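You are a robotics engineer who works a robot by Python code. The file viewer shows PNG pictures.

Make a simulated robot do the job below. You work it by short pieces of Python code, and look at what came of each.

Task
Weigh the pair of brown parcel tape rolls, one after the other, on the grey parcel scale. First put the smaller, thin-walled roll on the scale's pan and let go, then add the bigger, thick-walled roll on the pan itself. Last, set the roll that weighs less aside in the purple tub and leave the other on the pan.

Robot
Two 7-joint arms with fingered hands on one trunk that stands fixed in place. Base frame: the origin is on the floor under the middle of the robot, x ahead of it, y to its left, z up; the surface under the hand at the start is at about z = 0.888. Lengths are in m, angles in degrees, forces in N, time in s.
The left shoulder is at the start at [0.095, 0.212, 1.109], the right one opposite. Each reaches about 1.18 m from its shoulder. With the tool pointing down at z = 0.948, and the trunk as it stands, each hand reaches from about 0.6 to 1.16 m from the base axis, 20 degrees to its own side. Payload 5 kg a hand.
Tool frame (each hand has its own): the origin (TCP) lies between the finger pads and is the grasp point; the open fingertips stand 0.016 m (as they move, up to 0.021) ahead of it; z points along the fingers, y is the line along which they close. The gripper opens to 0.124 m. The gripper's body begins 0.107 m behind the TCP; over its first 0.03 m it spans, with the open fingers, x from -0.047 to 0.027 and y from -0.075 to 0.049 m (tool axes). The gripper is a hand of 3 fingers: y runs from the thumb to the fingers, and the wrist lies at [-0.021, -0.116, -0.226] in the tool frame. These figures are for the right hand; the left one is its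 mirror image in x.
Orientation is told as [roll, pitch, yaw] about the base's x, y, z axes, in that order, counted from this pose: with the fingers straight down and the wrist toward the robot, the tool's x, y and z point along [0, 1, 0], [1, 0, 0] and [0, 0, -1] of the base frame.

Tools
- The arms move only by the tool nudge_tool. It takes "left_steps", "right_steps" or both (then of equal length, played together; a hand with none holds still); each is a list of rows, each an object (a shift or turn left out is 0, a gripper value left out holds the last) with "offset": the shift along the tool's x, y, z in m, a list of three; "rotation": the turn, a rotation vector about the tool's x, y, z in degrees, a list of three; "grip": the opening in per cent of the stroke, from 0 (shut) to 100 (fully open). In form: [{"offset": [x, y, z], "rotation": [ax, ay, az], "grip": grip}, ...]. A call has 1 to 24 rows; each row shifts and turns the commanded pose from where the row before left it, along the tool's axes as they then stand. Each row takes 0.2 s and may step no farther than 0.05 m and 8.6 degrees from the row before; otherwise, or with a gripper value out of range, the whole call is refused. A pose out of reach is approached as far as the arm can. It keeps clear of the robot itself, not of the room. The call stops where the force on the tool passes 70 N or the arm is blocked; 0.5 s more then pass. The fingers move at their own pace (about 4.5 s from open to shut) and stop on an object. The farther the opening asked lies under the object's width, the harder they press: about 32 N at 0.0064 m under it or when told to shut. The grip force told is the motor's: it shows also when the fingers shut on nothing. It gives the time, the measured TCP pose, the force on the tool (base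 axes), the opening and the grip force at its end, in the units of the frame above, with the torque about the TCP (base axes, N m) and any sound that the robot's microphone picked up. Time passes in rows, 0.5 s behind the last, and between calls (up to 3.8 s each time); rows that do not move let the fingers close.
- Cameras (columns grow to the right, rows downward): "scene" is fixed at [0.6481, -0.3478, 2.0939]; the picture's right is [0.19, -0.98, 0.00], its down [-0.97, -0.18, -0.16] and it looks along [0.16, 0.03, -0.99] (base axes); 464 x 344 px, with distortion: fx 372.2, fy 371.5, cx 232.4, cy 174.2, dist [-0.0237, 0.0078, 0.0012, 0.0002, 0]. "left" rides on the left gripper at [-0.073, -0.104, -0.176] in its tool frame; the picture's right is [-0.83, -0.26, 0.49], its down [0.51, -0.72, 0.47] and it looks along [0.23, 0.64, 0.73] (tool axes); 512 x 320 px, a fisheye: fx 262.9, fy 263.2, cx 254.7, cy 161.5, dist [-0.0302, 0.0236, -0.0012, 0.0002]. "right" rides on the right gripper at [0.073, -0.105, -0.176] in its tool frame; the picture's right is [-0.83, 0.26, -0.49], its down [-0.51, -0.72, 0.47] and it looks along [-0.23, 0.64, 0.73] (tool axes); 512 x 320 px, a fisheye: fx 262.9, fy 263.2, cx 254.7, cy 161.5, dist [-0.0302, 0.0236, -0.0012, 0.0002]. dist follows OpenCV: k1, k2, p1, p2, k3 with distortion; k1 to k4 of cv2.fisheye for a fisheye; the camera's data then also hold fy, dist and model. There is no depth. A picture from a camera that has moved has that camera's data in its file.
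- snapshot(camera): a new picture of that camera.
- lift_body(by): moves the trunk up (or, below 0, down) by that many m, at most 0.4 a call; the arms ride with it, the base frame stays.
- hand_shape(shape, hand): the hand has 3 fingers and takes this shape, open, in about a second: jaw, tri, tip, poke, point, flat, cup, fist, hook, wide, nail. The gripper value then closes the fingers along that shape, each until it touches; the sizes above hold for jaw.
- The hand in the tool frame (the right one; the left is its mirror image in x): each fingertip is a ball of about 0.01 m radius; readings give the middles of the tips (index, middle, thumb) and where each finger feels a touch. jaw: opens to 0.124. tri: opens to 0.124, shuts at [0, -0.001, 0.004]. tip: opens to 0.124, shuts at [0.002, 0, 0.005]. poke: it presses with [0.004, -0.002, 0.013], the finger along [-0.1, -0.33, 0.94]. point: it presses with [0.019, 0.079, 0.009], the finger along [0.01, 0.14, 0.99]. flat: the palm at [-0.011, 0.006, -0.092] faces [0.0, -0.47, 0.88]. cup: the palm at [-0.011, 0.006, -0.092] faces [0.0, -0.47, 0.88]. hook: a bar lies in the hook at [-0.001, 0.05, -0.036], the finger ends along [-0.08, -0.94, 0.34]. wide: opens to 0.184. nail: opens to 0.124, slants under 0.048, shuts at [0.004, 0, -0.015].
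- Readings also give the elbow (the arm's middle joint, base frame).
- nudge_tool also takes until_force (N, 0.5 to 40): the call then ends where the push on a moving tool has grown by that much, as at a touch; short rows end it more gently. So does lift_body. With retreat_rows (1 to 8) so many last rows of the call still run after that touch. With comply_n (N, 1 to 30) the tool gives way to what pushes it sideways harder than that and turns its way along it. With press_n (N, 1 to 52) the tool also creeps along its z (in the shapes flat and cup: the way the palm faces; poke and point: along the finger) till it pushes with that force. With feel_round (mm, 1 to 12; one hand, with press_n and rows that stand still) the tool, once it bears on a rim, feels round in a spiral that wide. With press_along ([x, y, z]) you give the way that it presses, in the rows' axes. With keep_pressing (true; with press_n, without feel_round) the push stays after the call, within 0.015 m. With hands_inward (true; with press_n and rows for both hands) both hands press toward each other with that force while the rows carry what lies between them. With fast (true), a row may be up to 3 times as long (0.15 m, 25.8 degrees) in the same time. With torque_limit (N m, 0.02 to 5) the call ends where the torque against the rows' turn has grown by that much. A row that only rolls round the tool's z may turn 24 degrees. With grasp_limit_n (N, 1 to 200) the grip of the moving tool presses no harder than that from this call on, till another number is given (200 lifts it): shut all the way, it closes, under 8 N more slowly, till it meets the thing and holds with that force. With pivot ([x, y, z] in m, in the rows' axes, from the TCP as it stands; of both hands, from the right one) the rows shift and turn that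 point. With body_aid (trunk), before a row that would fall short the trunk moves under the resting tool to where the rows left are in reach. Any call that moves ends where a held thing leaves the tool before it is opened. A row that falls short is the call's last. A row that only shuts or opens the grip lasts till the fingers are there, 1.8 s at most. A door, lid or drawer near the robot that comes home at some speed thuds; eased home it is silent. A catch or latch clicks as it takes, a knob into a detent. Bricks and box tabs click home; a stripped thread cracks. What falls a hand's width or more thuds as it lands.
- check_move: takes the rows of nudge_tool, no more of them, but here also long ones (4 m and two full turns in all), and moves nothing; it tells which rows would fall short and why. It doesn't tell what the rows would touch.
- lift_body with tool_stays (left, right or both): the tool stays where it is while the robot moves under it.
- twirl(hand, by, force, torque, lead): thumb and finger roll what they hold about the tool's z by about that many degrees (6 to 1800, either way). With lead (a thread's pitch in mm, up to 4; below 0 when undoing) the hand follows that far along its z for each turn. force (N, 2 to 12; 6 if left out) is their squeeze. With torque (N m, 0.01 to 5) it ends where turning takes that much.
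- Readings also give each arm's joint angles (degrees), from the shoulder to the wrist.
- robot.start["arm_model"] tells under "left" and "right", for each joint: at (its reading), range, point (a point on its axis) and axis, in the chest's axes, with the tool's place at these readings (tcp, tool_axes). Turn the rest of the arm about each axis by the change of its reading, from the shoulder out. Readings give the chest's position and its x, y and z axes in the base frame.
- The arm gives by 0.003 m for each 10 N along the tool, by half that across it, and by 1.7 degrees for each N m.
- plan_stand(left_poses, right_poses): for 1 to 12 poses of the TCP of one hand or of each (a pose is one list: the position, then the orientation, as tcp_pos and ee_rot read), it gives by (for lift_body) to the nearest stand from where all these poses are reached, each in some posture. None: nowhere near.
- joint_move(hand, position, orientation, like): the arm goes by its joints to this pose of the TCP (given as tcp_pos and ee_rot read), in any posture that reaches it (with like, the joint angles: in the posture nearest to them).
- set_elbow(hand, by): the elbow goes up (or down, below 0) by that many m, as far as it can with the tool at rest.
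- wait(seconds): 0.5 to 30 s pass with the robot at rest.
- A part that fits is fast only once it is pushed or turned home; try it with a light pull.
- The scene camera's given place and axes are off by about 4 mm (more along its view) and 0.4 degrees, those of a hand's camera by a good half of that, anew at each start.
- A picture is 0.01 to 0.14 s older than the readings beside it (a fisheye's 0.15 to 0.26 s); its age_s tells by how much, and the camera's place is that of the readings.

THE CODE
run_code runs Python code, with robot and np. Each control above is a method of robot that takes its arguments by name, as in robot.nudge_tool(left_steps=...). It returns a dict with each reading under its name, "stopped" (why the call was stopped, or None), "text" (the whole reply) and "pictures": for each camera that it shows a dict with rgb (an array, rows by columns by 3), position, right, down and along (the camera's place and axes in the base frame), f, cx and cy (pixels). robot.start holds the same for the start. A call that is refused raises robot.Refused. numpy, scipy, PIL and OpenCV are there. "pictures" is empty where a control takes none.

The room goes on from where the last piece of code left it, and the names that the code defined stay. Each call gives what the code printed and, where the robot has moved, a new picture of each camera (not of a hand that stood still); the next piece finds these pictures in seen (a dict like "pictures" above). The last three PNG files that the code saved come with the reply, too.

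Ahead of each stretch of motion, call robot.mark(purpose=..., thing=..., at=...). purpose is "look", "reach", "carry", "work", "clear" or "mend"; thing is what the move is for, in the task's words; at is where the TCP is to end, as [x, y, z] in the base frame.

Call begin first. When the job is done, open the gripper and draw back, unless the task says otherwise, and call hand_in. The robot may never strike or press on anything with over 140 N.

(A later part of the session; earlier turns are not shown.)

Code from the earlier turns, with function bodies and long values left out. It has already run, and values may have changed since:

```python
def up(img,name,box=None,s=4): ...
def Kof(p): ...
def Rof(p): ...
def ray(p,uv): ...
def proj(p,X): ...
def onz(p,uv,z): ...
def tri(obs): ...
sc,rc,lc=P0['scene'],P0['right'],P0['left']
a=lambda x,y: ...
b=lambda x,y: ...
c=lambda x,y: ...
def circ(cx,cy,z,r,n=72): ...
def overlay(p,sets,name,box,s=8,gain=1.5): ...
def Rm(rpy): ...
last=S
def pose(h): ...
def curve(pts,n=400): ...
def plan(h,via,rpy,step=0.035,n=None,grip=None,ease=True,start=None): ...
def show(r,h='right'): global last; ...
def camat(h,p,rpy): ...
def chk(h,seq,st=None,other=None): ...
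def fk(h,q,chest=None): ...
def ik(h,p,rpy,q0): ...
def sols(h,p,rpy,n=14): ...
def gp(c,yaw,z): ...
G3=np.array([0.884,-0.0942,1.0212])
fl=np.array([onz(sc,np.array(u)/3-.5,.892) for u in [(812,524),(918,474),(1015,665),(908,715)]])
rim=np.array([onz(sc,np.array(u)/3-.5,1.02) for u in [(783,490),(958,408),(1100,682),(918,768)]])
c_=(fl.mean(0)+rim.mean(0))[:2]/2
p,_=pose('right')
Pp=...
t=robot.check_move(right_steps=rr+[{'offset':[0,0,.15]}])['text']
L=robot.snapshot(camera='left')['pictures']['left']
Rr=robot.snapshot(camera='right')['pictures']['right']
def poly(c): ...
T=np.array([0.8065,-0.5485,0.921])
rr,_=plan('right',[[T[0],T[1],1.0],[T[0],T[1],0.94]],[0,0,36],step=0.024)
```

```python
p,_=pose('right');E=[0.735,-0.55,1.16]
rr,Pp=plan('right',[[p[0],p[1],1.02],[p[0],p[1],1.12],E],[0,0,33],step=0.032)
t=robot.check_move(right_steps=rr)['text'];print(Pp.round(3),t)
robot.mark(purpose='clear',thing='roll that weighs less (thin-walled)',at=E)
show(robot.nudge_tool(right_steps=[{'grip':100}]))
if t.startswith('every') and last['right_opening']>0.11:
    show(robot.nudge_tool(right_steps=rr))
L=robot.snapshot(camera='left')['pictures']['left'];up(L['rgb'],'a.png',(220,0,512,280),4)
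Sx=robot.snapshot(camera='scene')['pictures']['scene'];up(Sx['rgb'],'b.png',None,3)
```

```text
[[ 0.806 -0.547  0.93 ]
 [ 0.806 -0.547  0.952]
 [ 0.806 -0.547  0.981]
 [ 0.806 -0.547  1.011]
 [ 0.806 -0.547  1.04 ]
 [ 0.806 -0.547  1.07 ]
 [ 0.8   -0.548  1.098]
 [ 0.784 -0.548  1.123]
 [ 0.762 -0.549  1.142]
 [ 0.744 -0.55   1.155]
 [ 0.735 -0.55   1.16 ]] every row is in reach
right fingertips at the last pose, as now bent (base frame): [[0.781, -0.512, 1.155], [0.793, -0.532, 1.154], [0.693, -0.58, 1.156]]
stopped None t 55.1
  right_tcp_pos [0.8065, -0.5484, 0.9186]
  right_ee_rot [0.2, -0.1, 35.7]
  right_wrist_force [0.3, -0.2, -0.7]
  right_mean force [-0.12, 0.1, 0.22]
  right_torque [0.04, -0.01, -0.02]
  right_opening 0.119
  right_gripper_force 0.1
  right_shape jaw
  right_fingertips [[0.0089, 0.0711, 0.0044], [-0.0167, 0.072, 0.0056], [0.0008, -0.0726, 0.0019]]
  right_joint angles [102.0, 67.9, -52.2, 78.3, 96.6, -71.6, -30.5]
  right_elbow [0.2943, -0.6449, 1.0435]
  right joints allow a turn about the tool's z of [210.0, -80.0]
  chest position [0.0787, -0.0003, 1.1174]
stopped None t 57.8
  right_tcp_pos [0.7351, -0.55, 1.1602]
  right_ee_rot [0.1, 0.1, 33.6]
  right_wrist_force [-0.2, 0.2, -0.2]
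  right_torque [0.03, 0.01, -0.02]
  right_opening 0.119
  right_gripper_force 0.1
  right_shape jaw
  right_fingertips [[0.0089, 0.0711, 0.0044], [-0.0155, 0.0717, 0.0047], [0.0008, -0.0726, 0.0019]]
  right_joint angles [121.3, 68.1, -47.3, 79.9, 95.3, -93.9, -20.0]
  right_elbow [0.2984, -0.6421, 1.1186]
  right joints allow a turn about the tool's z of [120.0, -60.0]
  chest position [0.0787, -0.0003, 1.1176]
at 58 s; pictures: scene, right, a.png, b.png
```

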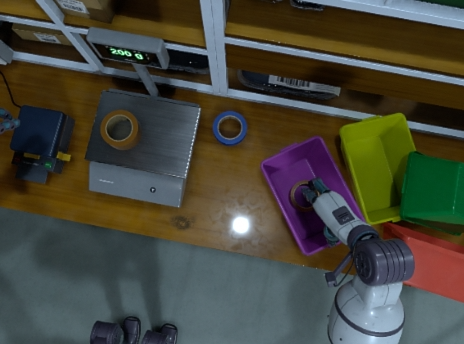

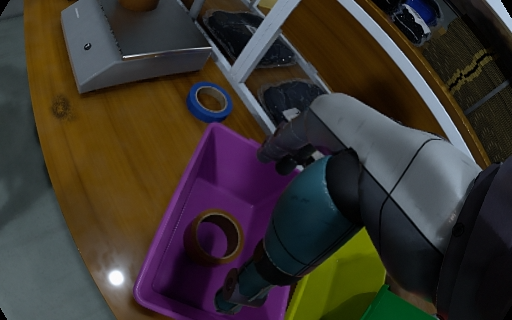

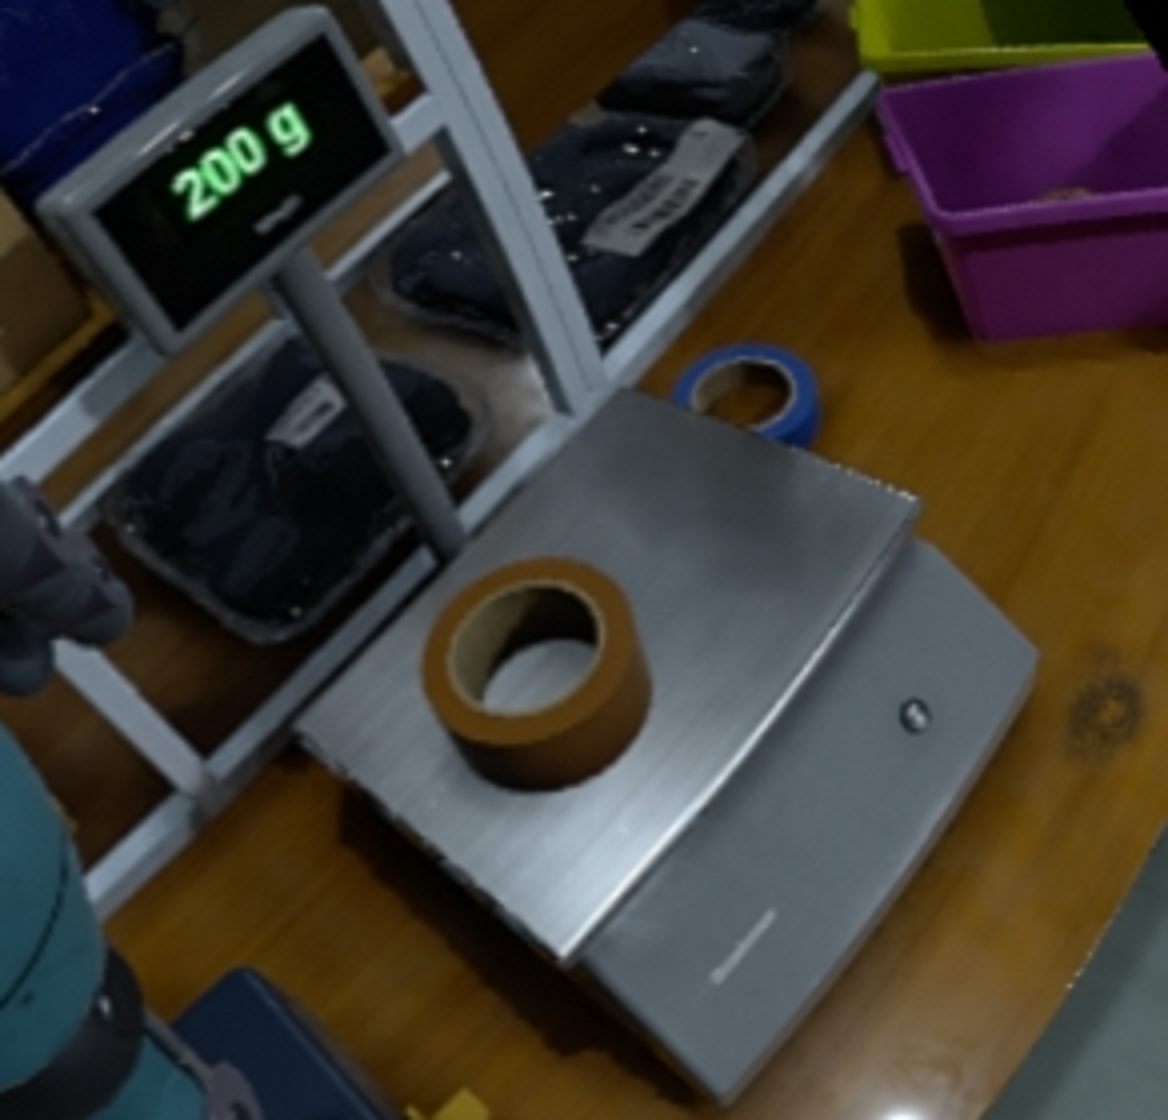

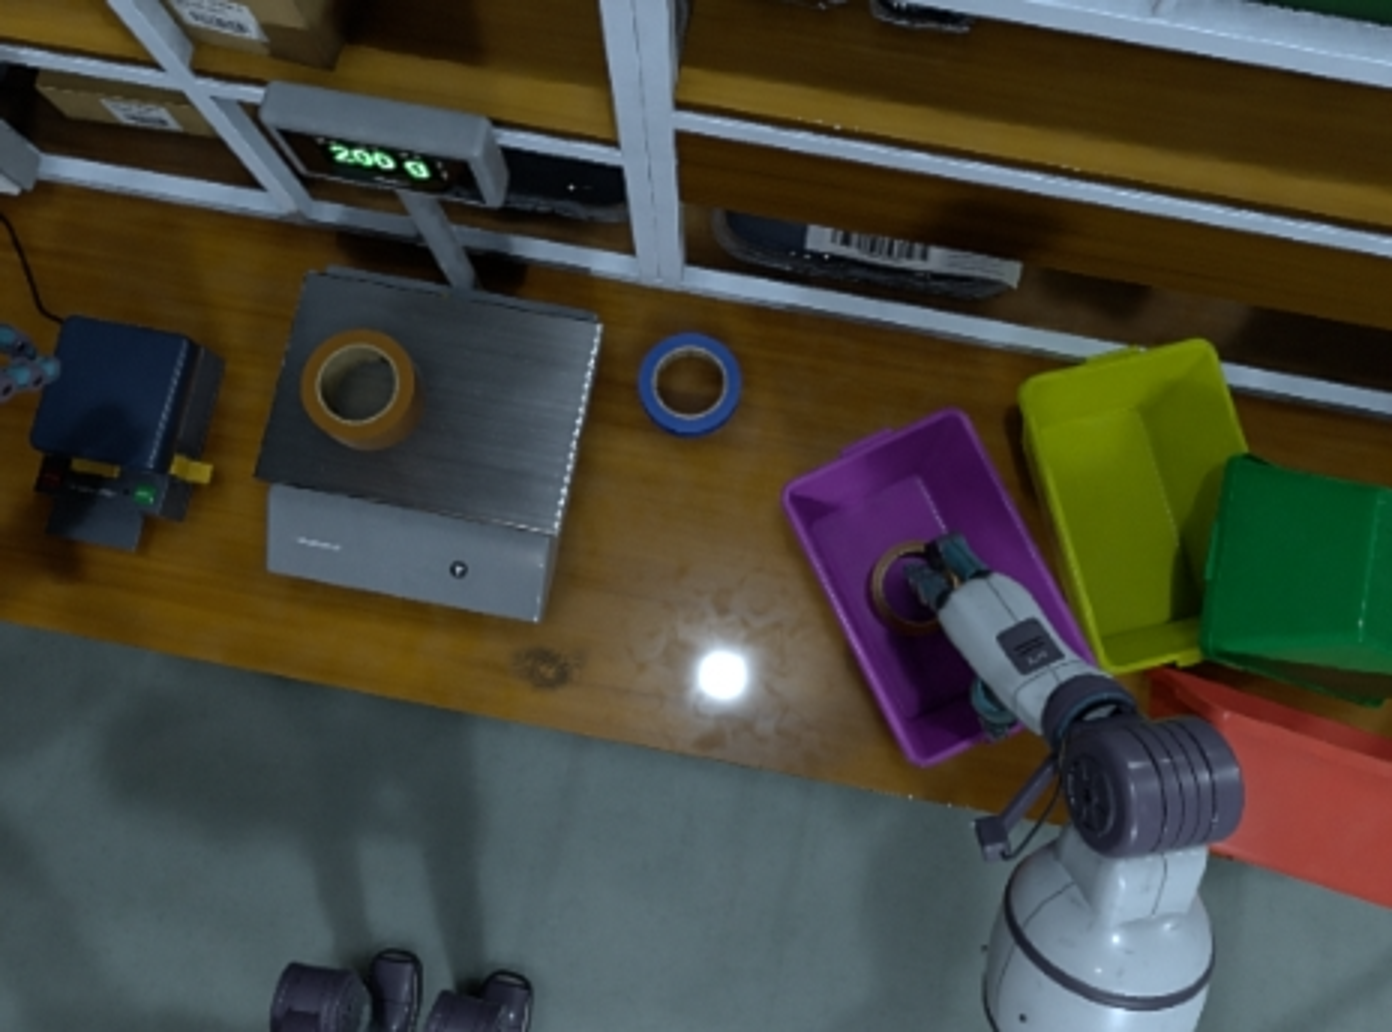

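Request:
hand_in()

```text
Handed in.
```

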